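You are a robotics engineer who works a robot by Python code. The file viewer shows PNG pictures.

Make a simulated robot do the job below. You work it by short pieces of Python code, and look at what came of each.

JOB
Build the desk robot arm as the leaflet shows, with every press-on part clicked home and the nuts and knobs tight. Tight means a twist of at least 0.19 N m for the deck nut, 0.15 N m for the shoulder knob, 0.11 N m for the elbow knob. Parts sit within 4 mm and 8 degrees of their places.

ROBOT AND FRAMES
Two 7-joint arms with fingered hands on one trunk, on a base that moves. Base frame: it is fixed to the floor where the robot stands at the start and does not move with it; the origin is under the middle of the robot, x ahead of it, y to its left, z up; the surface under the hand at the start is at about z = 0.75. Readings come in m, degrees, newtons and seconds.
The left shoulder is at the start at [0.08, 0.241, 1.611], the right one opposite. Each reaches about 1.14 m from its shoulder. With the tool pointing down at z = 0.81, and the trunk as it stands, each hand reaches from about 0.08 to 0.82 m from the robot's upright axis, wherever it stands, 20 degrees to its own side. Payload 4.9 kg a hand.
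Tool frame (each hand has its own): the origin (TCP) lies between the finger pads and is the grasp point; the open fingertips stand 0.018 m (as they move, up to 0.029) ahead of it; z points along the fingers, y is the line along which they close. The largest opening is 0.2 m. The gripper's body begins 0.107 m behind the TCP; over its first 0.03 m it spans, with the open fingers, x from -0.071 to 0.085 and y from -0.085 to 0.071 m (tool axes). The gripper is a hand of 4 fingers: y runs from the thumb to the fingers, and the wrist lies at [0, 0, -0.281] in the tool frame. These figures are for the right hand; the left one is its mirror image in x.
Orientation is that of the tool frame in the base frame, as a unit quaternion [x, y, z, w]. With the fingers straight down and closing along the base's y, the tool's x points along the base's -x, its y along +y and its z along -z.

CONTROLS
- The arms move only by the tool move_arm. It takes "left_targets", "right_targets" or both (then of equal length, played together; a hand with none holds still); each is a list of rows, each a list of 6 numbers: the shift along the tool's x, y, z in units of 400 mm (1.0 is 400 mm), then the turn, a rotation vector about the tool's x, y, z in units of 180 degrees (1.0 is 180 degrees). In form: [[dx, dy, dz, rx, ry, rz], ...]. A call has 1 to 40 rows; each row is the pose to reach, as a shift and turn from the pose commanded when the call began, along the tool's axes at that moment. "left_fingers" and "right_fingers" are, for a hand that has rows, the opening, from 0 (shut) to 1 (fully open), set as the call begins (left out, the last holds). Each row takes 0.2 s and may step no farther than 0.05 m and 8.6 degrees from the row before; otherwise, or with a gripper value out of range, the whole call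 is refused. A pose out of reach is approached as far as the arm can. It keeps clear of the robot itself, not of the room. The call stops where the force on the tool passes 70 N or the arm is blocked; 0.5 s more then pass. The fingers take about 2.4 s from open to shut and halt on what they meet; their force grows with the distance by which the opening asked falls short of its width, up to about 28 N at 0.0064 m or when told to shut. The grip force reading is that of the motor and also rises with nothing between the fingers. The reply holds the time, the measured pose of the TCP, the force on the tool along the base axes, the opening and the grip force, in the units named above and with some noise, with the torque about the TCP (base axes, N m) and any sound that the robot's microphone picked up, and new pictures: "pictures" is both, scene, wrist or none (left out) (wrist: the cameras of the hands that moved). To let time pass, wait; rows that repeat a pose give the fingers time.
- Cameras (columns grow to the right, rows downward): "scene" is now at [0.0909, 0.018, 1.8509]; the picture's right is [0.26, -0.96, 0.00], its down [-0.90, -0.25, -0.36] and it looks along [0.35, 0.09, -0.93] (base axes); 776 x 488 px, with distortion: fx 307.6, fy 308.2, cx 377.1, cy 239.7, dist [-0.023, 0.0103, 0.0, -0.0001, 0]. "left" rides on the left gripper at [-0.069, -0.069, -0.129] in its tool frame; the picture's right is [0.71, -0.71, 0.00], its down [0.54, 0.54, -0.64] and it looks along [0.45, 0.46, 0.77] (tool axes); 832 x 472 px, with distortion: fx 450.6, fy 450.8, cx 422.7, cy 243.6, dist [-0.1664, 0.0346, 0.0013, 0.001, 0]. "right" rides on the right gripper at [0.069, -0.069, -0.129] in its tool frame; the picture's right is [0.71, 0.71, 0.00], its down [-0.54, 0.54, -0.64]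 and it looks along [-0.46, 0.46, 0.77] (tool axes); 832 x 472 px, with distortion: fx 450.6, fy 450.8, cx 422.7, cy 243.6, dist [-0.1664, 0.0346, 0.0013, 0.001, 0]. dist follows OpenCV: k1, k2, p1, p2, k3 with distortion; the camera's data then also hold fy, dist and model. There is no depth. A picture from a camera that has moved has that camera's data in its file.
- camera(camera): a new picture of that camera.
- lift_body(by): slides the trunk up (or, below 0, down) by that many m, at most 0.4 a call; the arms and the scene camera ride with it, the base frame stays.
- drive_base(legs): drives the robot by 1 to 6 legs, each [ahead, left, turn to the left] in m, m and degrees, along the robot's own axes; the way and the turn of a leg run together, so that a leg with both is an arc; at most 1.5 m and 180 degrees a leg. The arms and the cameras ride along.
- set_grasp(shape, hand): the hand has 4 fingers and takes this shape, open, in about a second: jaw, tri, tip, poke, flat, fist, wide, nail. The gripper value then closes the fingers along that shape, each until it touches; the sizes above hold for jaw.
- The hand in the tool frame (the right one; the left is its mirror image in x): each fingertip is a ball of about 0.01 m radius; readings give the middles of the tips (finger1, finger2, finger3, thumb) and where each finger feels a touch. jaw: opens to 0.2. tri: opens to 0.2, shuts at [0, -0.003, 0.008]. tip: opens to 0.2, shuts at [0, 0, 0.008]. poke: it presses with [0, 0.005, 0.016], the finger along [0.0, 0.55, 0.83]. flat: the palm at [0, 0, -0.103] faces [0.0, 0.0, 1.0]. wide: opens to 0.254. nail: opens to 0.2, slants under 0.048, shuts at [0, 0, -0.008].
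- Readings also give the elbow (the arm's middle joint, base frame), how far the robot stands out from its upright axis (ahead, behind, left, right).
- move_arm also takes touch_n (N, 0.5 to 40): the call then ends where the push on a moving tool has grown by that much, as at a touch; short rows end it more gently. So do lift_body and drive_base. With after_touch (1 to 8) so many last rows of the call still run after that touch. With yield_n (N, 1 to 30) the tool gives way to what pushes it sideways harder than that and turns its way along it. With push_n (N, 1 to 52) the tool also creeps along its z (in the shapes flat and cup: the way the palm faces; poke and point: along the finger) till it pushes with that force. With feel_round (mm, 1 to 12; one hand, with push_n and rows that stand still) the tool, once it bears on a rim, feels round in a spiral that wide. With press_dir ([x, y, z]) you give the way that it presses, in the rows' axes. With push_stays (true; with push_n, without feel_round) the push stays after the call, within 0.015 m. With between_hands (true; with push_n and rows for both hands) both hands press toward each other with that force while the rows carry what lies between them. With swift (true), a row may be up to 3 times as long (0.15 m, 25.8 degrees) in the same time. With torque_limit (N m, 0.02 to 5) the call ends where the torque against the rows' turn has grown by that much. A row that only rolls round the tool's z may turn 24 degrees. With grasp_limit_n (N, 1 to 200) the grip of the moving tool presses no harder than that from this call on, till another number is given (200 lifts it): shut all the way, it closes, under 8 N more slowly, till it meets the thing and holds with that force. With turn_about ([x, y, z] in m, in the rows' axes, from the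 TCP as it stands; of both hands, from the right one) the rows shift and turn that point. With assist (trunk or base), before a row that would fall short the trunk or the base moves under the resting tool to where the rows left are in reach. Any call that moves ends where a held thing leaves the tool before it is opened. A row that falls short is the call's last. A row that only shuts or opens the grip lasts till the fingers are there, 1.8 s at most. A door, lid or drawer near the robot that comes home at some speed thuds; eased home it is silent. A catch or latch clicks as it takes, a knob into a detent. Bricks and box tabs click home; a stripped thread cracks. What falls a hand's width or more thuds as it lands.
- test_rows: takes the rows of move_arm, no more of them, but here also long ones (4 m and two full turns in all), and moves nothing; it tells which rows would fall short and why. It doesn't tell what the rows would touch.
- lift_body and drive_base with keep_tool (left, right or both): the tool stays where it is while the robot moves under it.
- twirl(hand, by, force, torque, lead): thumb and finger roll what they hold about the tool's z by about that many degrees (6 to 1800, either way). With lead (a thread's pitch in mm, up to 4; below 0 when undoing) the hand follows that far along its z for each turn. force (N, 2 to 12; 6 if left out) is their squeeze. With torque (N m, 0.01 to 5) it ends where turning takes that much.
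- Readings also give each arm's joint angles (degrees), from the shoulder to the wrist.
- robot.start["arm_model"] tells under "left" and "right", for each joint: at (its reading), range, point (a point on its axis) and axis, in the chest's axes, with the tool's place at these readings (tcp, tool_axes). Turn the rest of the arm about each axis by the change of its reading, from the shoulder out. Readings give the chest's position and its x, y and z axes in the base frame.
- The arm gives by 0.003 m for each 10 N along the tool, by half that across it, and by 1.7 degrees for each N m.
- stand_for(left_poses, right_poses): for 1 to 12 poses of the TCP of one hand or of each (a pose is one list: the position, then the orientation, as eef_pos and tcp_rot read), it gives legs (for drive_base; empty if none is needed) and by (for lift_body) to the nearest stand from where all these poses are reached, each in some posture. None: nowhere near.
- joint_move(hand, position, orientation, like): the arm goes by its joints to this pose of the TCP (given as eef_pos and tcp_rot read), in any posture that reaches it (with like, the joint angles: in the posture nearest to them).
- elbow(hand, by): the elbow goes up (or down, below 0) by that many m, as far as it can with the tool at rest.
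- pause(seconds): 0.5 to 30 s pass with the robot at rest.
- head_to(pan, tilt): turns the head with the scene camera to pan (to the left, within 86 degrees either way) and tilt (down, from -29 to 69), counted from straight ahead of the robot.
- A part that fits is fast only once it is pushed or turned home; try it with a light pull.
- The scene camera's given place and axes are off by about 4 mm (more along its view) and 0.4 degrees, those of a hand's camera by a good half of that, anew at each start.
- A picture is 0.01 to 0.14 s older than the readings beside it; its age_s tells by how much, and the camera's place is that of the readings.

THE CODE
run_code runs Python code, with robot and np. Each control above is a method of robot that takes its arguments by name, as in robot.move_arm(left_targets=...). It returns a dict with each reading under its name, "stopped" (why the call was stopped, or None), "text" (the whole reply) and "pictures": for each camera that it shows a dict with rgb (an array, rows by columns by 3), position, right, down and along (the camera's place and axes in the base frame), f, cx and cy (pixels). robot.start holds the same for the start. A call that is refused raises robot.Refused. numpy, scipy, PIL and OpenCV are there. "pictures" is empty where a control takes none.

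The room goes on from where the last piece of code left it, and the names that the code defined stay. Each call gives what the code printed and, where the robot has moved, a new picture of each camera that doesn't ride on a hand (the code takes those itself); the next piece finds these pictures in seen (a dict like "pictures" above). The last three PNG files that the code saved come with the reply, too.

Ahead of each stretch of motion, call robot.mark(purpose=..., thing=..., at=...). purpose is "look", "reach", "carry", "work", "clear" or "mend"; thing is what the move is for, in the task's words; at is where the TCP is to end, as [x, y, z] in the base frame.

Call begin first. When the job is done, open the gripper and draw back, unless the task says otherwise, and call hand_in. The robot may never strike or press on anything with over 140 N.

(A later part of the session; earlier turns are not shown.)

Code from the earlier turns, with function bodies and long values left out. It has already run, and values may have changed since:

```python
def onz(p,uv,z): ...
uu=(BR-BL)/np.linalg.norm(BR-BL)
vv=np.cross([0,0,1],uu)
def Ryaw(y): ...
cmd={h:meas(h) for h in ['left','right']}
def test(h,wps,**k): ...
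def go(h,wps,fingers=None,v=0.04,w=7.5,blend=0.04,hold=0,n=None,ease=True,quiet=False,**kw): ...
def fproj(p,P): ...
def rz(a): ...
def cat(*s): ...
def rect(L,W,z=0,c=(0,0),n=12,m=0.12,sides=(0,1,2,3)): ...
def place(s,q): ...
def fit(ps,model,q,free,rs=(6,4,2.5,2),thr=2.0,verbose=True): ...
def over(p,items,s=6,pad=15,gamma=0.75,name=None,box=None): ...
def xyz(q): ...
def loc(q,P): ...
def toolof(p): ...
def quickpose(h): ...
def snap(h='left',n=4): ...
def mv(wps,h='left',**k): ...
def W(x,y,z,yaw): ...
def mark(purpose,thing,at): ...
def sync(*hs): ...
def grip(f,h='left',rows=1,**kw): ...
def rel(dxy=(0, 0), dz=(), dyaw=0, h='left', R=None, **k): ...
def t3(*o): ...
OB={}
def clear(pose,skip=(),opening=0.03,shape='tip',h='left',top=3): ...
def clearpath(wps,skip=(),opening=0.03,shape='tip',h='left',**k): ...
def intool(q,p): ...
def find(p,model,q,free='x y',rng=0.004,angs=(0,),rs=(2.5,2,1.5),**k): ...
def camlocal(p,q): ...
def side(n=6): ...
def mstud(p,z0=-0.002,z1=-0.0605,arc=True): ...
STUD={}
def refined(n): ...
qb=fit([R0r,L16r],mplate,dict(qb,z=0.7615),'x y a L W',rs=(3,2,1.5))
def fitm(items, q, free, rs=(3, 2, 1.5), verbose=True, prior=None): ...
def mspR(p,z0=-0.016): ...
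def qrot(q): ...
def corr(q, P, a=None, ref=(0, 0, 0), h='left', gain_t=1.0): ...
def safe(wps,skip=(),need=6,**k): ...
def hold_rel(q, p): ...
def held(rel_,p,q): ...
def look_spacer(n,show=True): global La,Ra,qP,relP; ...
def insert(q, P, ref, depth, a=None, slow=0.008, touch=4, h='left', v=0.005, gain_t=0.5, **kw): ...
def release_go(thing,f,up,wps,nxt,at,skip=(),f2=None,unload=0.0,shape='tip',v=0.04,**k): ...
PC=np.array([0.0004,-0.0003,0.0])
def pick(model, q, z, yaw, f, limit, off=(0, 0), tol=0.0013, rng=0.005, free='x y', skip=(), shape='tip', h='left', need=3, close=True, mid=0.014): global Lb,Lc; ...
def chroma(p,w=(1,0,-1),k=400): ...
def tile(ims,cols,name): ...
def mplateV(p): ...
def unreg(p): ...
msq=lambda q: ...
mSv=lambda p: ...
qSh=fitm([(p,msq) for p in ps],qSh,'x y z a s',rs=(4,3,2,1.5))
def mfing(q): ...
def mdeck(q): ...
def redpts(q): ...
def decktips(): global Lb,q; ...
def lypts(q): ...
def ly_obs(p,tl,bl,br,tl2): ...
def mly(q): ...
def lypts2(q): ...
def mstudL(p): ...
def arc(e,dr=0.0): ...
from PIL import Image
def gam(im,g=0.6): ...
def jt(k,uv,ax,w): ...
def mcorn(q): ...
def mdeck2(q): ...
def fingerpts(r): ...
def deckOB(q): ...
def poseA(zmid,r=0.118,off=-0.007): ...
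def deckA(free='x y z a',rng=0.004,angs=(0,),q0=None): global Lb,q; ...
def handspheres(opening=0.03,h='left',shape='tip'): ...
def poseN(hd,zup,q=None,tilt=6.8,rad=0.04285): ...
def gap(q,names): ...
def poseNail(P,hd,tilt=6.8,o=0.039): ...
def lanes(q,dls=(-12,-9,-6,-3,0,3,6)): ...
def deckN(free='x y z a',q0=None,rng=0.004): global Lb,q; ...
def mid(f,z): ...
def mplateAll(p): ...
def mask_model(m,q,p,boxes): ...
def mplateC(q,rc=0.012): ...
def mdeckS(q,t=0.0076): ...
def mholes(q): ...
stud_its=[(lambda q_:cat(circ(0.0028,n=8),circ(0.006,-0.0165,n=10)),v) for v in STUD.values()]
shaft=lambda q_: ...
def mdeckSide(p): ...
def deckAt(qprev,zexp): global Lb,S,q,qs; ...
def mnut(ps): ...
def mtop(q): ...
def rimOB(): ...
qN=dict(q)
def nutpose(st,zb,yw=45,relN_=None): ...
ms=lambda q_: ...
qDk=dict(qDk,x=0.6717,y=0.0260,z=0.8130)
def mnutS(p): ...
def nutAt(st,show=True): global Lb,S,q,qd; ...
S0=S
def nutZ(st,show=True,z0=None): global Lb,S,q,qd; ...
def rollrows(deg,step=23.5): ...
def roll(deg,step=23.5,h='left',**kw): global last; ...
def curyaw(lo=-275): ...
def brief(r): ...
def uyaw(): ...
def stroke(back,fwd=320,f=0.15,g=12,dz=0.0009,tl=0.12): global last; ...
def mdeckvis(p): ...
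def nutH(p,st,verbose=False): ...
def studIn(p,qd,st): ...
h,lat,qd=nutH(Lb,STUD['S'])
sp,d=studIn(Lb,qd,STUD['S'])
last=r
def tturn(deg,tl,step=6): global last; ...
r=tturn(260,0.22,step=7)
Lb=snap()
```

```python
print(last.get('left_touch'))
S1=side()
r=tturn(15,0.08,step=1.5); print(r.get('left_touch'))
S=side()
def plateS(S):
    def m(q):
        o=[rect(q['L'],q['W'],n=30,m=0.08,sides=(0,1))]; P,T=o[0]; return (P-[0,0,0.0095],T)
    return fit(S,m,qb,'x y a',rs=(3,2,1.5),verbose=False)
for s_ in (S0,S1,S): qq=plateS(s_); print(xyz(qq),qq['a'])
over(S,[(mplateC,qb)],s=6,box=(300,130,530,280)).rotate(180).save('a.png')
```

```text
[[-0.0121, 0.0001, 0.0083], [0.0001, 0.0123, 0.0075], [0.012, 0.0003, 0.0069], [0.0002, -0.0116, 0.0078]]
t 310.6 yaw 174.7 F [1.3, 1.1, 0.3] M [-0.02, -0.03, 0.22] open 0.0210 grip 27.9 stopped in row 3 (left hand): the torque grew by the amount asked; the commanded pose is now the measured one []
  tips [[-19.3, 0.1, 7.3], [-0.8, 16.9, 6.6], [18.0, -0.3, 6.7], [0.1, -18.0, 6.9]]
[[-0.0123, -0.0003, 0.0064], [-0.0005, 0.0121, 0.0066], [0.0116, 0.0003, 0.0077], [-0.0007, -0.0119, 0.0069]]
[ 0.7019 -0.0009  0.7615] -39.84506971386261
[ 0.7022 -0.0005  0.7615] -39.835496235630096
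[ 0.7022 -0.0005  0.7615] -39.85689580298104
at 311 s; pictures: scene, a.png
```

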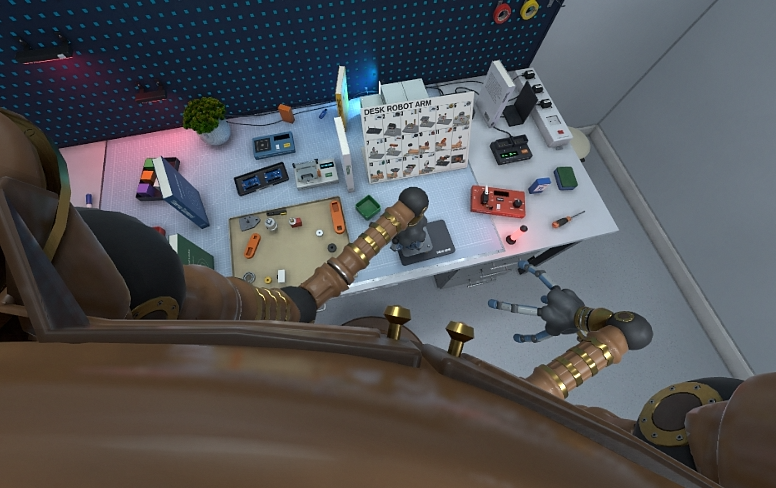

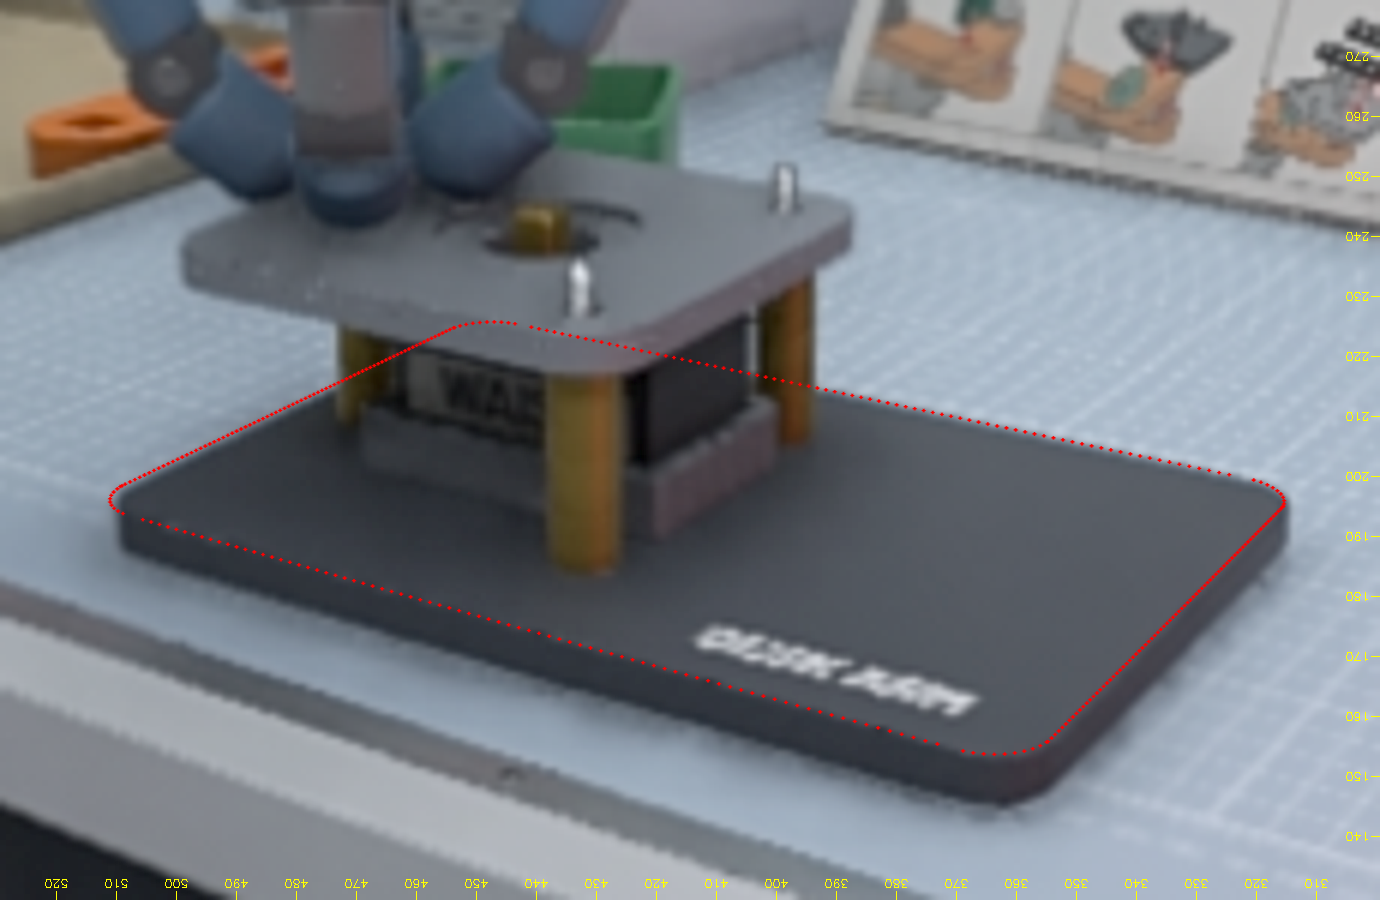

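```python
r=tturn(5,0.16,step=1.7)
r=robot.pause(seconds=0.5); last=r; print(r['left_moment'],r['left_force'])
```

```text
t 311.6 yaw 169.8 F [0.6, 0.4, 0.1] M [0.03, 0.01, 0.28] open 0.0208 grip 27.8  []
  tips [[-18.1, -2.5, 7.1], [-1.0, 18.9, 6.9], [18.0, -0.3, 6.7], [0.1, -18.0, 6.9]]
[-0.03, 0.01, 0.27] [1.0, 0.2, -0.1]
at 312 s; pictures: scene
```

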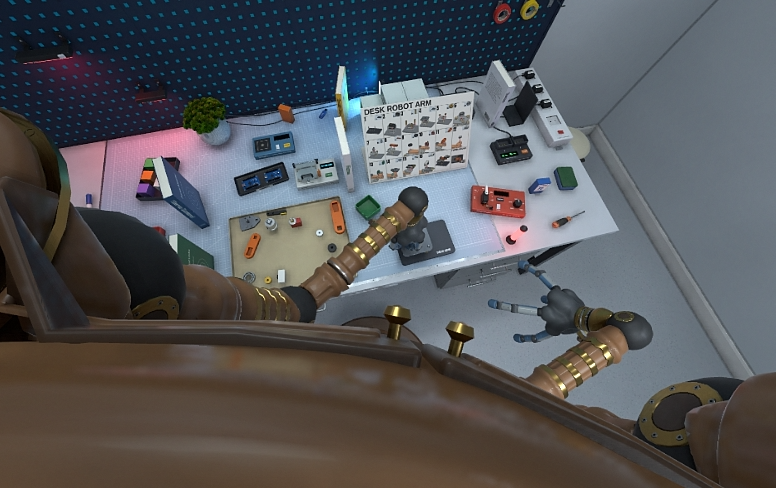

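```python
OB['studS']=np.array([[STUD['S']['x'],STUD['S']['y'],0.0125,0.8275]])
def leave(thing,f,up=0.028,rows=1):
    global last
    p0=quickpose('left')[0]; mark('clear',thing,p0+[0,0,up])
    last=robot.move_arm(left_targets=[[0]*6],left_fingers=f,grasp_limit_n=200); sync('left'); p0,R0_=cmd['left']
    return (p0+[0,0,up],R0_)
qN2=dict(qN,x=0.2542,y=0.3795)
for yw in(-90,-100,-80): print(yw,clear(W(qN2['x'],qN2['y'],0.7745,yw),('nut2',),0.038,'jaw'))
u=leave('deck nut',0.19)
mark('reach','deck nut',[qN2['x'],qN2['y'],0.7745])
wps=[u,W(0.58,0.10,0.875,-180),W(0.29,0.35,0.85,-100),W(qN2['x'],qN2['y'],0.80,-90)]
print(clearpath(wps,skip=('studS','deck'),opening=0.038,shape='jaw'))
r=go('left',wps,w=8.3,v=0.045,blend=0.025,hold=1); print(r['left_fingertips'])
Lb=snap(); q=find(Lb,mtop,qN2,'x y',rng=0.005); over(Lb,[(mtop,q)],s=2,box=(0,0,832,472),name='a.png')
```

```text
-90 [(2, 'cam'), (8, 'brg'), (19, 'nut3')]
-100 [(0, 'cam'), (14, 'brg'), (16, 'rim')]
-80 [(-4, 'cam'), (4, 'brg'), (18, 'rim')]
[(15, 'cam'), (19, 'nut2'), (23, 'brg'), (32, 'studB')]
t 318.5 stopped: None
left [0.2527 0.3798 0.7991] yaw -90.16 z [ 0.0042 -0.0014 -1.    ] F [0.6, 0.0, -0.5] M [-0.03, 0.01, -0.01] open 0.0376 grip 0.1
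  > left joints allow a turn about the tool's z of: [200.0, 0.0]
[[-0.0284, 0.0004, 0.0096], [-0.0004, 0.029, 0.0083], [0.0291, 0.0011, 0.0085], [-0.0009, -0.0288, 0.0082]]
L117 [0.2534 0.3787 0.7984] yaw -90.11 z [ 0.0022 -0.0037]
{'x': 0.25243, 'y': 0.37663, 'z': 0.767, 'r': 0.0122, 'rh': 0.0031, 'h': 0.0105} n 34 / 38 med 0.41 in 0.82
at 319 s; pictures: scene, a.png
```

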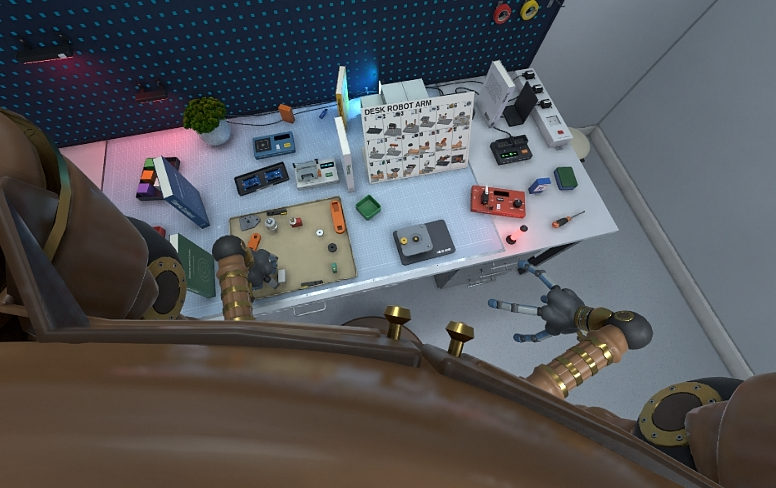

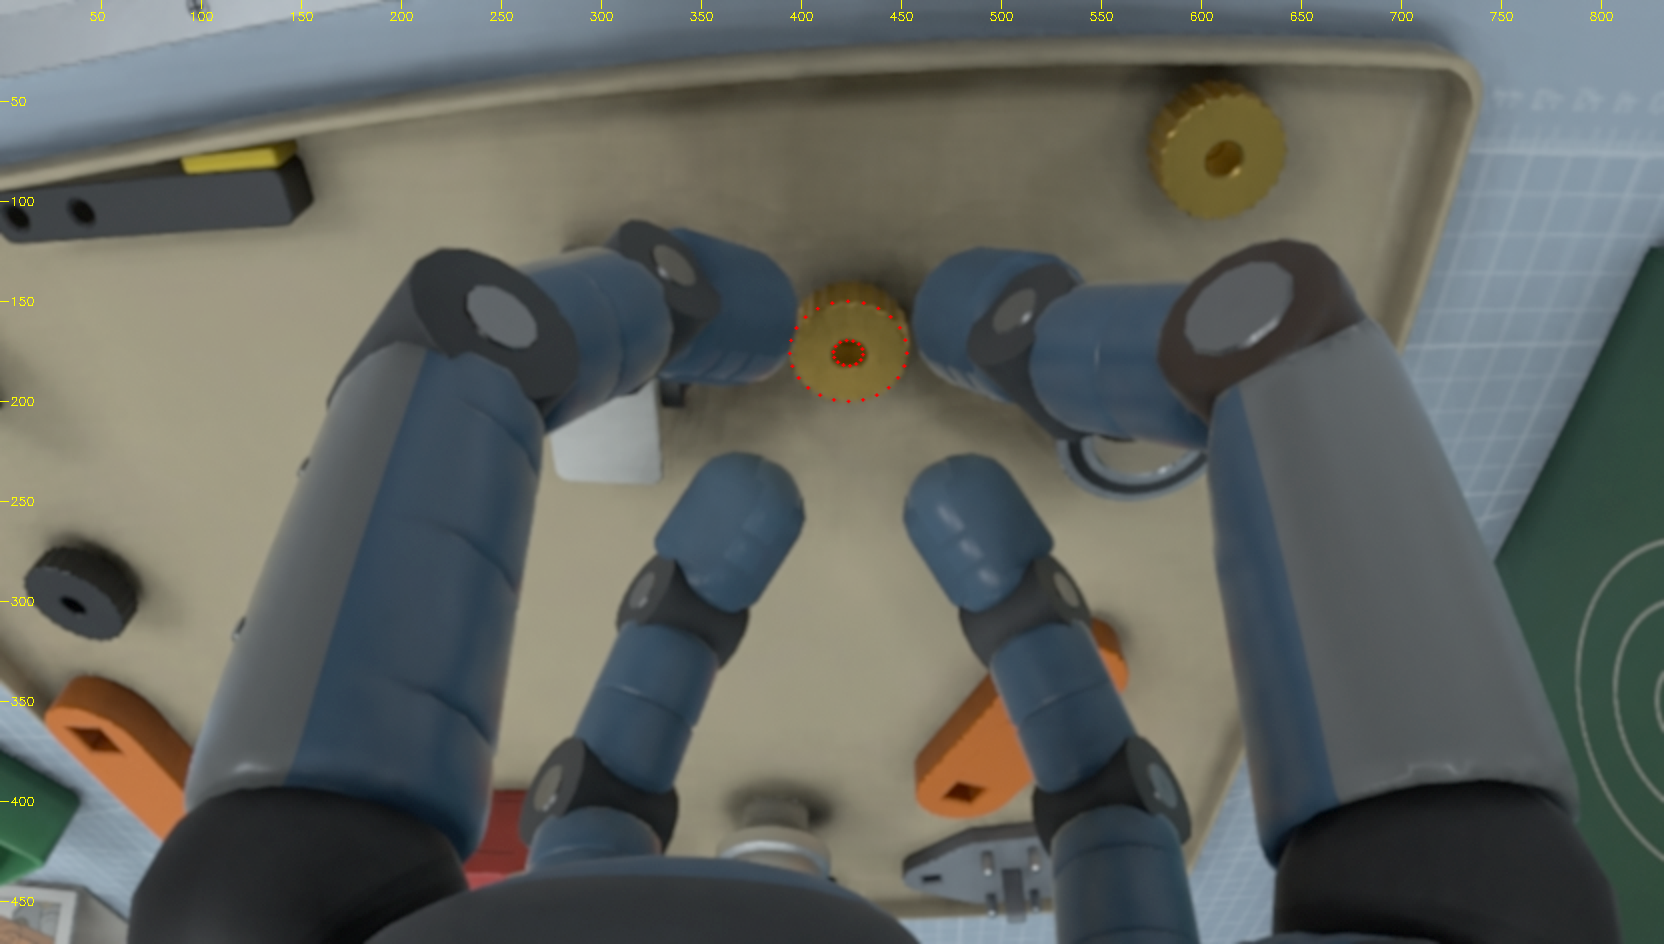

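```python
L117=Lb
print([onz(Lb,np.array([uv],float),0.776) for uv in [(331,241),(279,238),(329,190)]])
qN3=find(Lb,mtop,dict(qN,x=0.1724,y=0.3965),'x y',rng=0.006); 
print([np.round(onz(Lb,np.array([uv],float),0.765)[:2]@np.c_[uu[:2],vv[:2]],4) for uv in [(400,38),(560,31),(660,31),(727,70)]], xyz(qN3)[:2]@np.c_[uu[:2],vv[:2]])
qN2=dict(q); R=Ryaw(-91); g=xyz(q)-R.apply(PC)
print(clear((np.r_[g[:2],0.7745],R),('nut2',),0.033,'jaw'))
r=mv([(np.r_[g[:2],0.790],R)],fingers=0.165,n=3,hold=1); print(r['left_fingertips'])
r=go('left',[(np.r_[g[:2],0.771],R)],n=6,ease=False,touch_n=2.5); print(r['left_fingertips'])
Lb=snap(); q=find(Lb,mtop,qN2,'x y',rng=0.004); print('in tool',intool(q,Lb)*1000); over(Lb,[(mtop,q)],s=3,pad=130,name='a.png')
```

```text
[array([0.3011, 0.3671, 0.776 ]), array([0.3163, 0.3492, 0.776 ]), array([0.28 , 0.35 , 0.776])]
{'x': 0.17249, 'y': 0.39552, 'z': 0.767, 'r': 0.0122, 'rh': 0.0031, 'h': 0.0105} n 34 / 38 med 0.34 in 0.76
[array([-0.0698,  0.3906]), array([-0.1261,  0.3888]), array([-0.1633,  0.3874]), array([-0.195 ,  0.4006])] [-0.1474  0.4055]
[(4, 'cam'), (10, 'brg'), (18, 'rim')]
t 319.5 stopped: None
left [0.252  0.376  0.7901] yaw -90.81 z [-0.0028  0.0057 -1.    ] F [0.0, 0.6, -0.2] M [-0.02, -0.03, -0.01] open 0.0325 grip 0.1
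  > left joints allow a turn about the tool's z of: [200.0, 0.0]
[[-0.0234, 0.0004, 0.0069], [0.0002, 0.0238, 0.0072], [0.0247, 0.0001, 0.0067], [-0.0002, -0.0248, 0.008]]
t 321.3 stopped: stopped in row 6 (left hand): the force on the tool changed by as much as was asked; the commanded pose now lies on the row's line, as far along as the tool got
left [0.2525 0.3765 0.7721] yaw -90.81 z [-0.0028  0.0057 -1.    ] F [-0.4, -0.5, 1.5] M [0.01, 0.01, -0.01] open 0.0329 grip 0.0
  > left_touch: [-, [0.0001, 0.0248, 0.0192], -, [-0.0037, -0.0282, 0.0186]]
  > left joints allow a turn about the tool's z of: [210.0, 0.0]
  > stopped in row 6 (left hand): the force on the tool changed by as much as was asked; the commanded pose now lies on the row's line, as far along as the tool got
[[-0.0259, -0.0004, 0.0075], [0.0005, 0.0263, 0.008], [0.0261, -0.0007, 0.0077], [0.0003, -0.0257, 0.0082]]
L118 [0.2531 0.376  0.7741] yaw -90.60 z [-0.0031  0.004 ]
{'x': 0.25167, 'y': 0.37715, 'z': 0.767, 'r': 0.0122, 'rh': 0.0031, 'h': 0.0105} n 32 / 38 med 0.32 in 0.75
in tool [ 1.1217 -1.4366  7.0642]
at 321 s; pictures: scene, a.png
```

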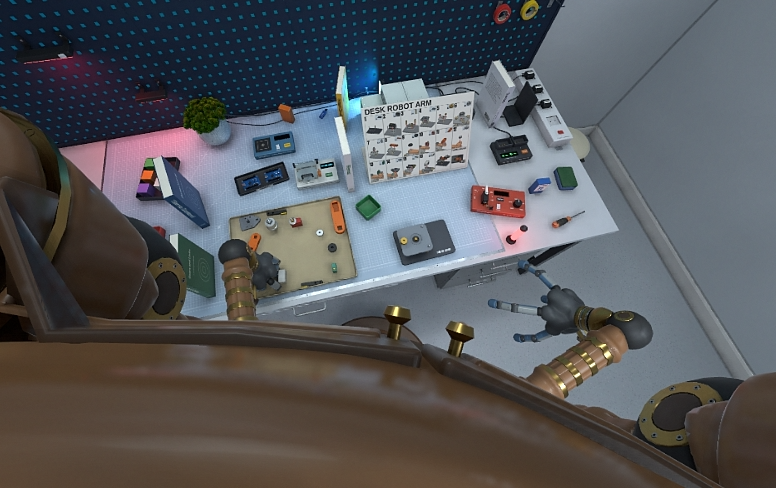

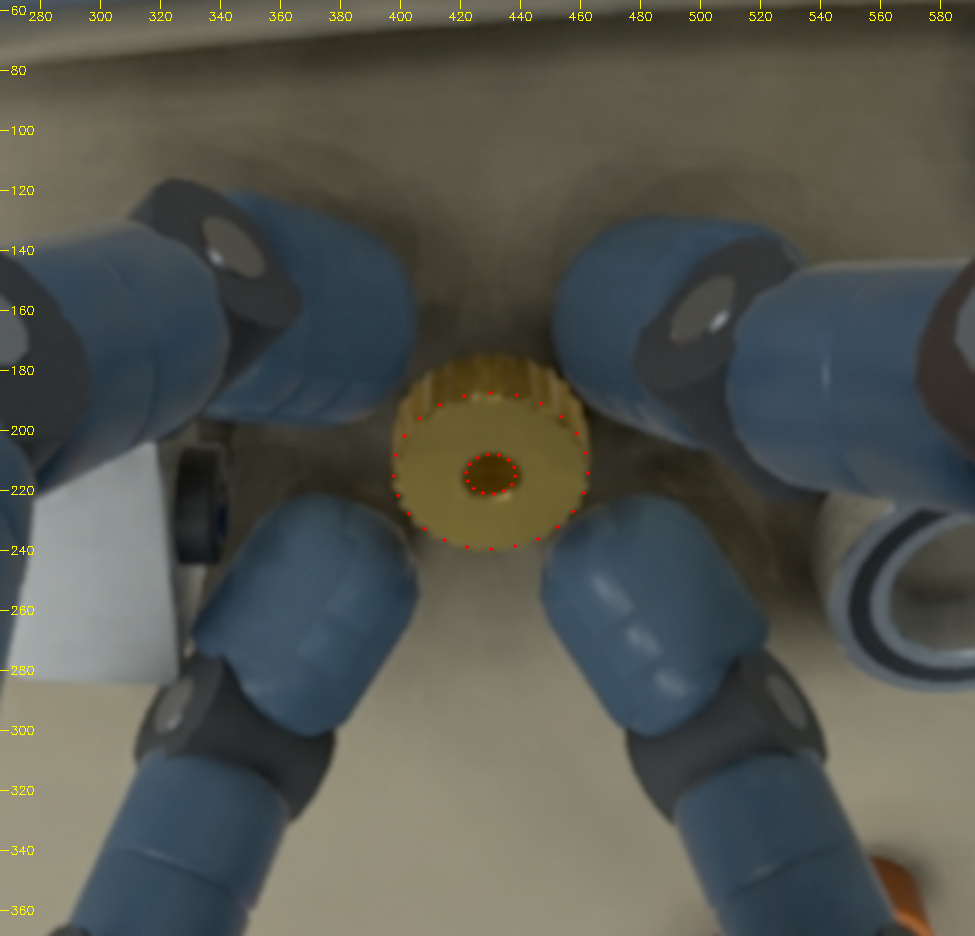

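```python
qN2=dict(q)
r=grip(0,grasp_limit_n=7); last=r
Lb=snap(); q=find(Lb,mtop,qN2,'x y',rng=0.003); q.update(a=0,tx=0,ty=0); print('in tool',intool(q,Lb)*1000); relN=hold_rel(q,Lb); del OB['nut2']
Th=nutpose(STUD['B'],0.822+0.022,yw=60); mark('carry','deck nut',Th[0]-[0,0,0.026])
sync('left'); p0,R0_=cmd['left']
wps=[(p0+[0.002,-0.002,0.04],R0_),W(0.33,0.31,0.86,-88),W(0.52,0.17,0.885,-15),W(0.69,0.055,0.88,52),Th]
print(clearpath(wps,opening=0.021,shape='jaw')); test('left',wps,w=8.3,v=0.045,blend=0.03)
r=go('left',wps,w=8.3,v=0.045,blend=0.03,hold=1)
Lb=snap(n=8); S=side()
q=find(Lb,mtop,held(relN,Lb,dict(qN,a=0,tx=0,ty=0)),'x y',rng=0.002)
qd=find(Lb,mdeckvis(Lb),qDk,'x y z a',rng=0.004)
dq=xyz(qd)-xyz(qDk); sh=lambda v:dict(v,x=v['x']+dq[0],y=v['y']+dq[1],z=v['z']+dq[2])
over(Lb,[(mtop,q),(mdeckvis(Lb),qd),(msq,sh(qSh)),(ms,sh(STUD['B'])),(ms,sh(STUD['F']))],s=2,box=(0,0,832,472),name='a.png')
```

```text
t 322.0 stopped: None
left [0.2529 0.3764 0.7751] yaw -90.65 z [-0.0014  0.0014 -1.    ] F [-0.5, 0.0, 4.6] M [0.0, -0.04, 0.01] open 0.0171 grip 4.0
  > left_mean force: [0.04, -0.22, 2.73]
  > left_touch: [[-0.0133, 0.0006, 0.0125], [-0.0008, 0.0167, 0.0142], [0.0149, 0.0019, 0.0128], [0.0004, -0.0139, 0.0113]]
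  > right_mean force: [0.14, -0.13, -0.26]
  > left joints allow a turn about the tool's z of: [210.0, 0.0]
L119 [0.2537 0.3764 0.7743] yaw -90.65 z [-0.0032  0.0042]
{'x': 0.25301, 'y': 0.37649, 'z': 0.767, 'r': 0.0122, 'rh': 0.0031, 'h': 0.0105} n 32 / 38 med 0.43 in 0.62
in tool [ 0.0957 -0.6392  7.2689]
[(5, 'cam'), (16, 'brg'), (25, 'rim'), (26, 'studB')]
24 every row is in reach
left fingertips at the last pose, as now bent (base frame): [[0.731, 0.049, 0.857], [0.702, 0.041, 0.856], [0.71, 0.013, 0.856], [0.738, 0.021, 0.857]]
t 328.1 stopped: None
left [0.7208 0.0308 0.8663] yaw 59.49 z [ 0.002  -0.0035 -1.    ] F [-1.0, 0.2, -0.5] M [0.03, -0.01, -0.02] open 0.0213 grip 7.1
  > left_touch: [[-0.0117, -0.0008, 0.0082], [-0.0013, 0.0119, 0.0082], [0.0124, 0.0009, 0.0084], [0.0008, -0.0124, 0.0077]]
  > left joints allow a turn about the tool's z of: [360.0, 0.0]
L120 [0.7211 0.0311 0.8673] yaw 59.58 z [ 0.0026 -0.0047]
{'x': 0.72079, 'y': 0.03038, 'z': np.float64(0.86001), 'r': 0.0122, 'rh': 0.0031, 'h': 0.0105, 'a': np.float64(150.23), 'tx': np.float64(0.03), 'ty': np.float64(-0.11)} n 26 / 38 med 0.50 in 0.81
{'x': 0.67217, 'y': 0.02322, 'z': 0.81394, 'a': -39.91, 'L': 0.11111, 'W': 0.1059, 'ox': -0.00474, 'rs': 0.02198, 'rh': 0.00377, 'hs': 0.04605, 'rc': 0.01451, 'tx': 0, 'ty': 0} n 49 / 136 med 0.08 in 0.84
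at 328 s; pictures: scene, a.png
```

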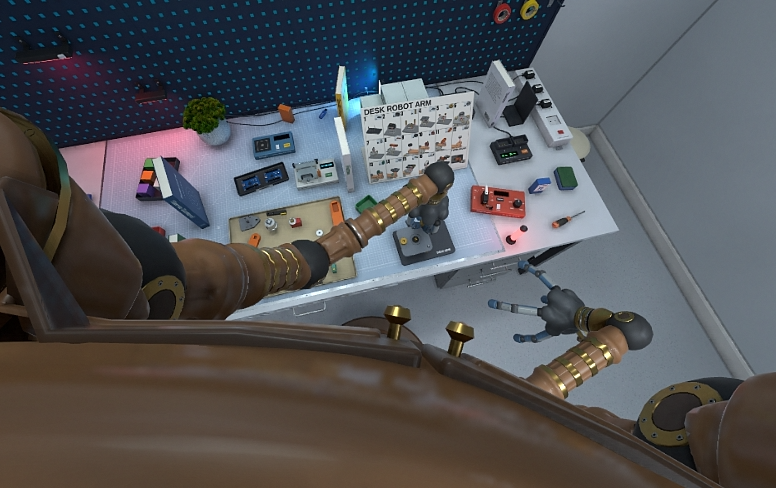

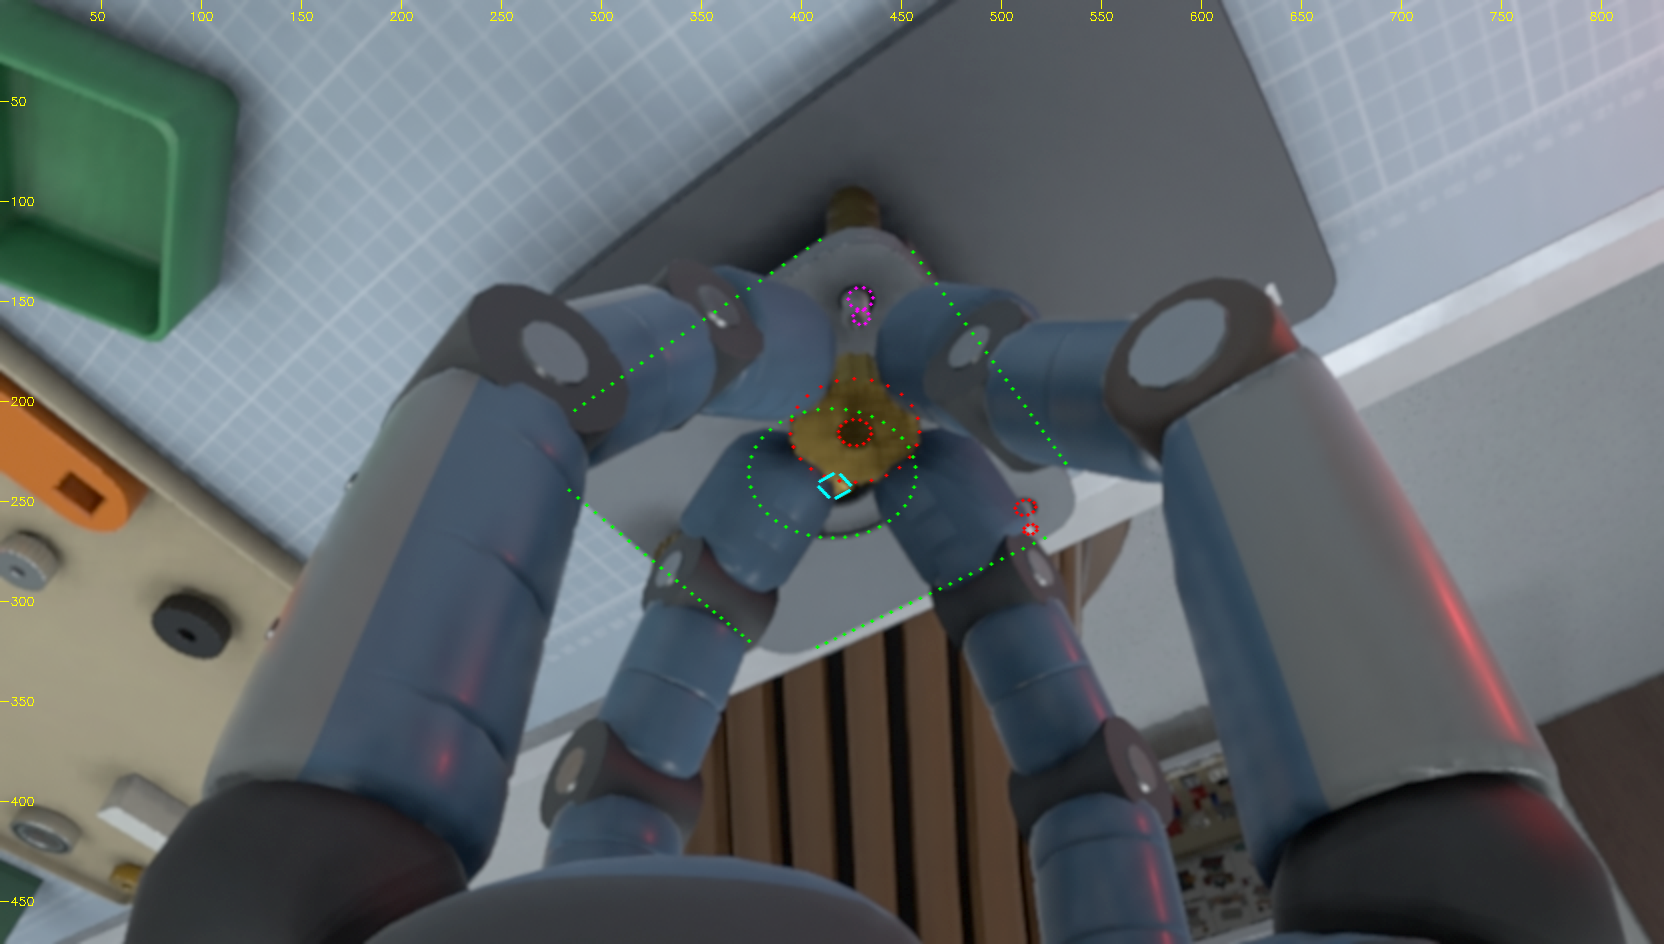

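```python
print(last['left_joint angles'], robot.start['arm_model']['left'].keys() if isinstance(robot.start['arm_model']['left'],dict) else '')
qw=dict(q,x=q['x']-dq[0],y=q['y']-dq[1],z=q['z']-dq[2],tx=0,ty=0); u=fproj(S,xyz(qw))[0].astype(int)
tile([over(Lb,[(ms,sh(STUD['B']))],s=16,box=(407,135,452,180),gamma=1),over(Lb,[(ms,sh(STUD['F']))],s=16,box=(492,238,537,278),gamma=1),over(S,[(mtop,qw)]+stud_its,s=10,box=(u[0]-42,u[1]-55,u[0]+42,u[1]+22)).rotate(180)],2,'a.png')
print(xyz(q),xyz(sh(STUD['B'])))
```

```text
[0.9, 16.9, -40.4, 76.3, 11.0, -89.0, 167.5] dict_keys(['at', 'range', 'point', 'axis', 'slides', 'tcp', 'tool_axes'])
[0.7208 0.0304 0.86  ] [0.725  0.0296 0.8229]
at 328 s; pictures: a.png
```

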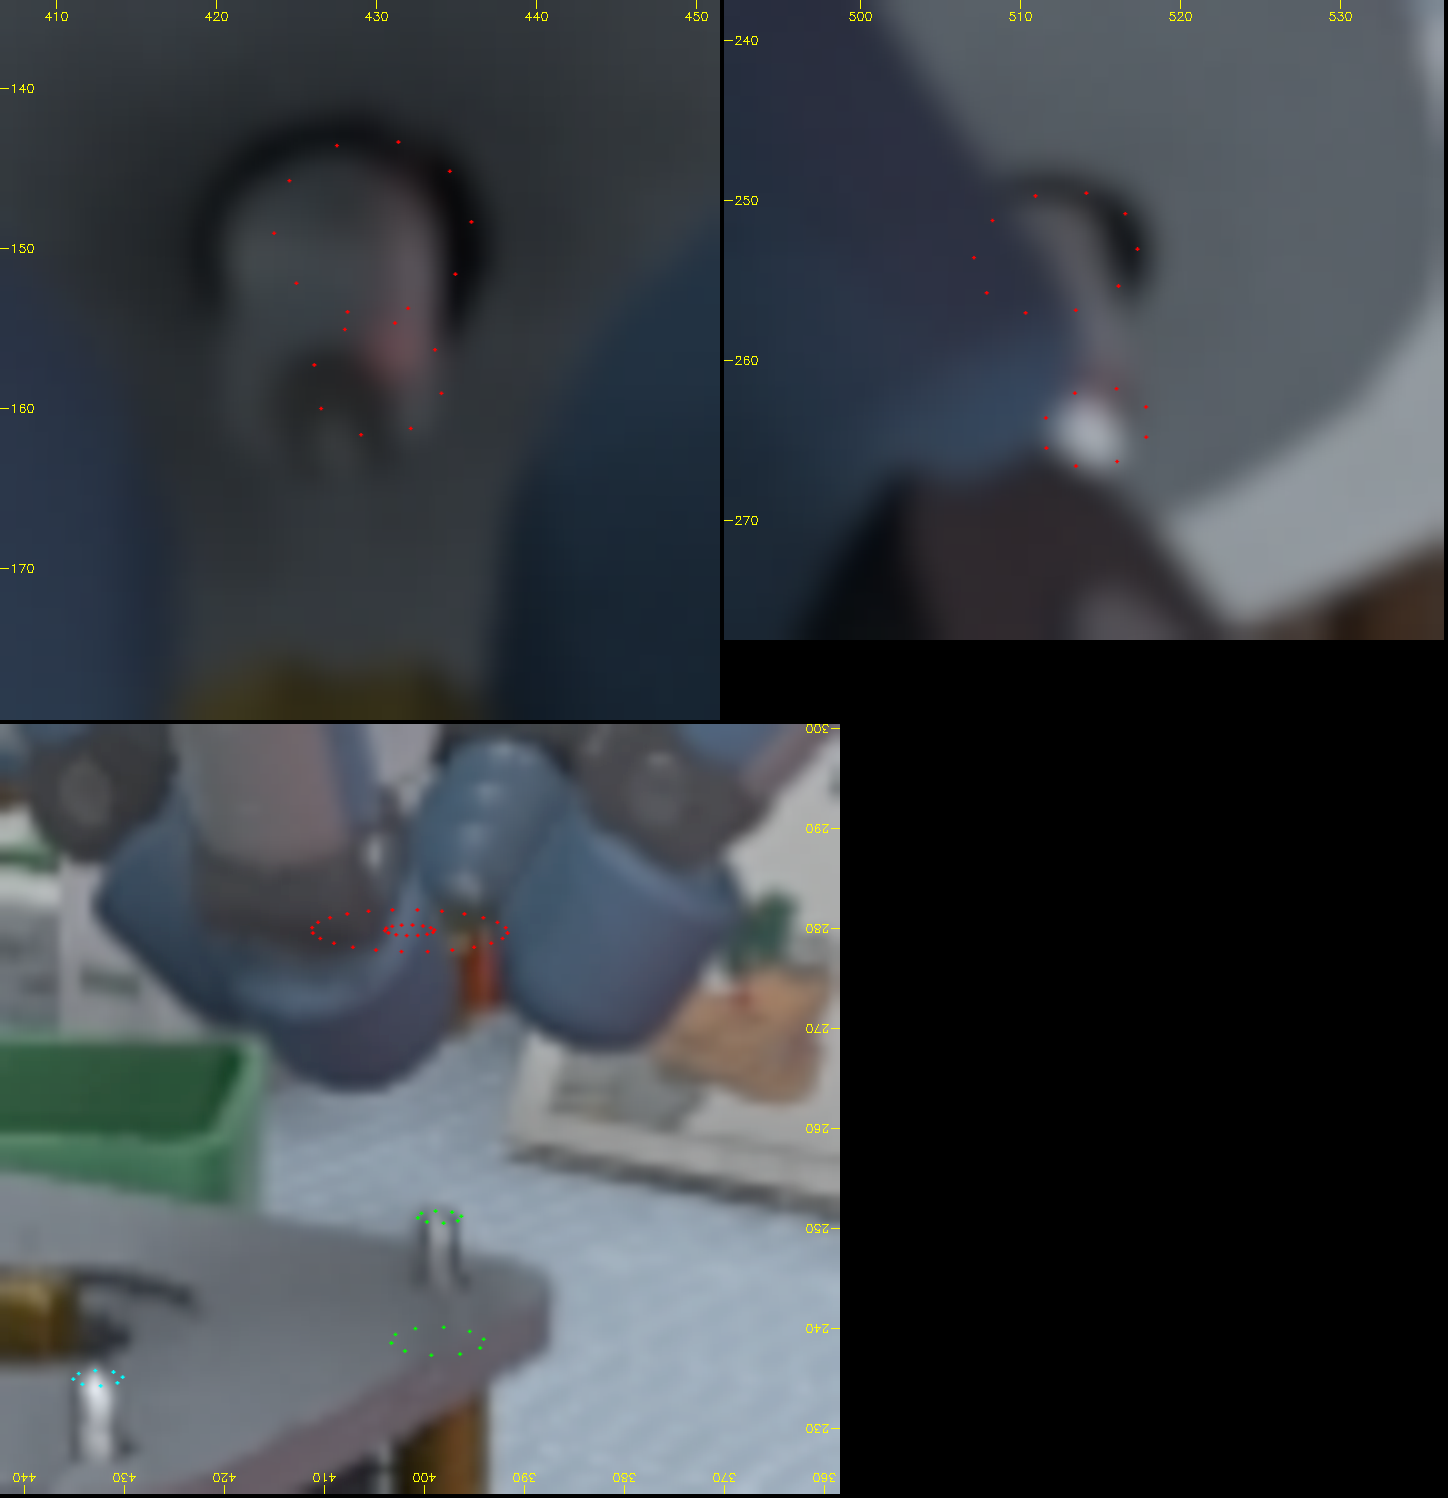

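```python
sB=onz(Lb,np.array([[427.3,149.9]]),qd['z']); slB=rz(-qd['a'])@(sB-xyz(qd)); print(sB,slB*1000)
def mdeckfree(p,qq):
    # only the deck's outline points that no finger hides
    m=mdeckvis(p); P,T=cat(m(qq),mcorn_vis(p,qq)); uv=fproj(p,place((P,T),qq)[0]); t,R=toolof(p)
    Sp=handspheres(last['left_opening'],'left',last['left_shape'] if last['left_shape'] in('tip','nail') else 'jaw'); C=t+R.apply(Sp[:,:3]); Pw=place((P,T),qq)[0]
    d=Pw-p['position']; L=np.linalg.norm(d,axis=1); d/=L[:,None]; c=C-p['position']; s=d@c.T
    dist=np.sqrt(np.maximum((c**2).sum(1)[None]-s**2,0)); hid=((dist<Sp[None,:,3]+0.001)&(s>0.02)&(s<L[:,None])&(np.linalg.norm(c,axis=1)>0.035)[None]).any(1)
    ok=~hid; return lambda q_:(P[ok],T[ok])
def mcorn_vis(p,q):
    P,T=mcorn(q); C=camlocal(p,q); n=np.c_[T[:,1],-T[:,0]]; vis=((C[:2]-P[:,:2])*n).sum(1)>0
    return P-np.outer(vis,[0,0,0.0074]),T
def fitdeck(p,verbose=False):
    qd=find(p,mdeckfree(p,qDk),qDk,'x y z a',rng=0.004,verbose=False); return fit(p,mdeckfree(p,qd),qd,'x y z a',rs=(2,1.5),verbose=verbose)
qd=fitdeck(Lb,True); sB=onz(Lb,np.array([[427.3,149.9]]),qd['z']); slB=rz(-qd['a'])@(sB-xyz(qd)); print(sB,slB*1000)
def nutAt2(sl):
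    global Lb,q,qd
    Lb=snap(); q=find(Lb,mtop,held(relN,Lb,dict(qN,a=0,tx=0,ty=0)),'x y',rng=0.002,verbose=False); qd=fitdeck(Lb,True)
    e=xyz(q)-loc(qd,sl)[0]; print('nut top from the stud foot mm',e*1000)
    over(Lb,[(mtop,q),(mdeckfree(Lb,qd),qd)],s=3,box=(240,70,620,370),name='a.png'); return e
e=xyz(q)-sB; print(e*1000)
sync('left'); r=rel(-e[:2],[-(e[2]-0.009-0.0135-0.002)],dyaw=-3,n=4,hold=1)
e=nutAt2(slB)
```

```text
[0.724  0.0305 0.8139] [35.0573 38.8302  0.    ]
{'x': 0.67186, 'y': 0.02329, 'z': 0.81374, 'a': -39.94, 'L': 0.11111, 'W': 0.1059, 'ox': -0.00474, 'rs': 0.02198, 'rh': 0.00377, 'hs': 0.04605, 'rc': 0.01451, 'tx': 0, 'ty': 0} n 51 / 60 med 0.11 in 1.00
[0.7239 0.0305 0.8137] [35.2602 38.9015  0.    ]
[-3.0736 -0.1014 46.2729]
t 329.1 stopped: None
left [0.7248 0.0298 0.8443] yaw 56.82 z [-0.001   0.0018 -1.    ] F [0.6, 0.0, -1.7] M [0.02, -0.01, 0.0] open 0.0209 grip 7.3
  > left_touch: [[-0.0123, -0.0013, 0.0078], [-0.0014, 0.012, 0.0081], [0.0119, -0.0003, 0.0081], [0.0, -0.012, 0.0075]]
  > left joints allow a turn about the tool's z of: [360.0, -10.0]
L121 [0.7256 0.0297 0.8449] yaw 56.83 z [-0.0023  0.0032]
{'x': 0.67232, 'y': 0.02258, 'z': 0.81361, 'a': -39.91, 'L': 0.11111, 'W': 0.1059, 'ox': -0.00474, 'rs': 0.02198, 'rh': 0.00377, 'hs': 0.04605, 'rc': 0.01451, 'tx': 0, 'ty': 0} n 61 / 63 med 0.30 in 0.87
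nut top from the stud foot mm [ 1.0605 -0.6343 23.9762]
at 329 s; pictures: scene, a.png
```

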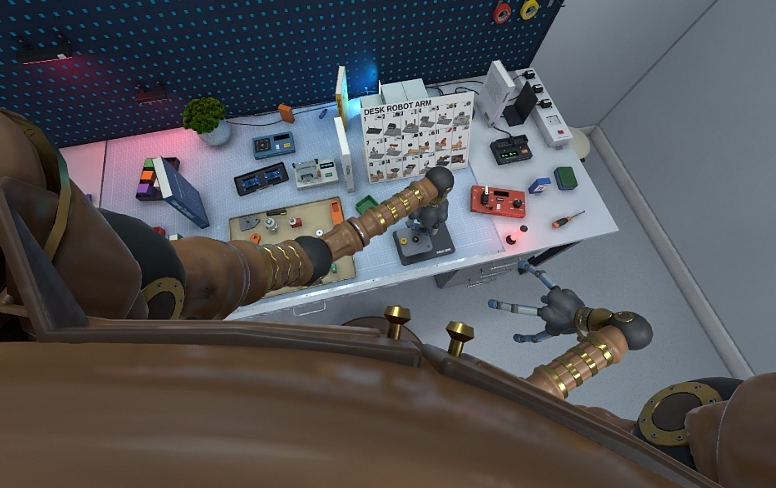

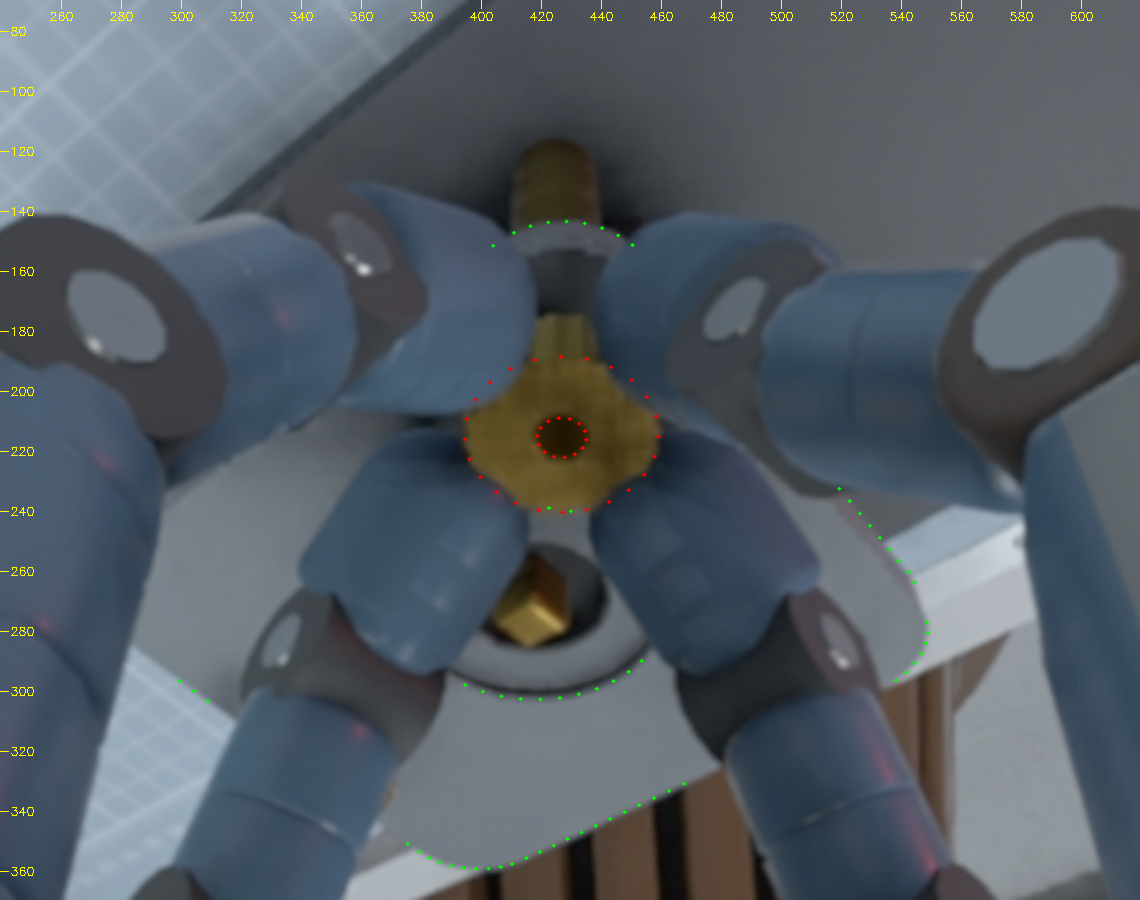

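```python
r=rel(-e[:2]*0.9,[-0.0005,-0.009],n=5,ease=False,touch_n=2.5)
e=nutAt2(slB)
```

```text
t 330.6 stopped: stopped in row 5 (left hand): the force on the tool changed by as much as was asked; the commanded pose now lies on the row's line, as far along as the tool got
left [0.7244 0.0313 0.8366] yaw 56.87 z [-0.001   0.0018 -1.    ] F [1.0, 1.0, -0.1] M [-0.01, -0.03, 0.0] open 0.0209 grip 6.9
  > left_touch: [[-0.012, -0.0013, 0.0079], [-0.002, 0.0119, 0.0085], [0.0115, 0.0002, 0.0085], [0.001, -0.0123, 0.0079]]
  > left joints allow a turn about the tool's z of: [360.0, -10.0]
  > stopped in row 5 (left hand): the force on the tool changed by as much as was asked; the commanded pose now lies on the row's line, as far along as the tool got
L122 [0.7238 0.0304 0.8381] yaw 56.93 z [0.0003 0.0052]
{'x': 0.6717, 'y': 0.02258, 'z': 0.81343, 'a': -39.89, 'L': 0.11111, 'W': 0.1059, 'ox': -0.00474, 'rs': 0.02198, 'rh': 0.00377, 'hs': 0.04605, 'rc': 0.01451, 'tx': 0, 'ty': 0} n 58 / 61 med 0.35 in 0.88
nut top from the stud foot mm [-0.0415  0.0269 17.3707]
at 331 s; pictures: scene, a.png
```

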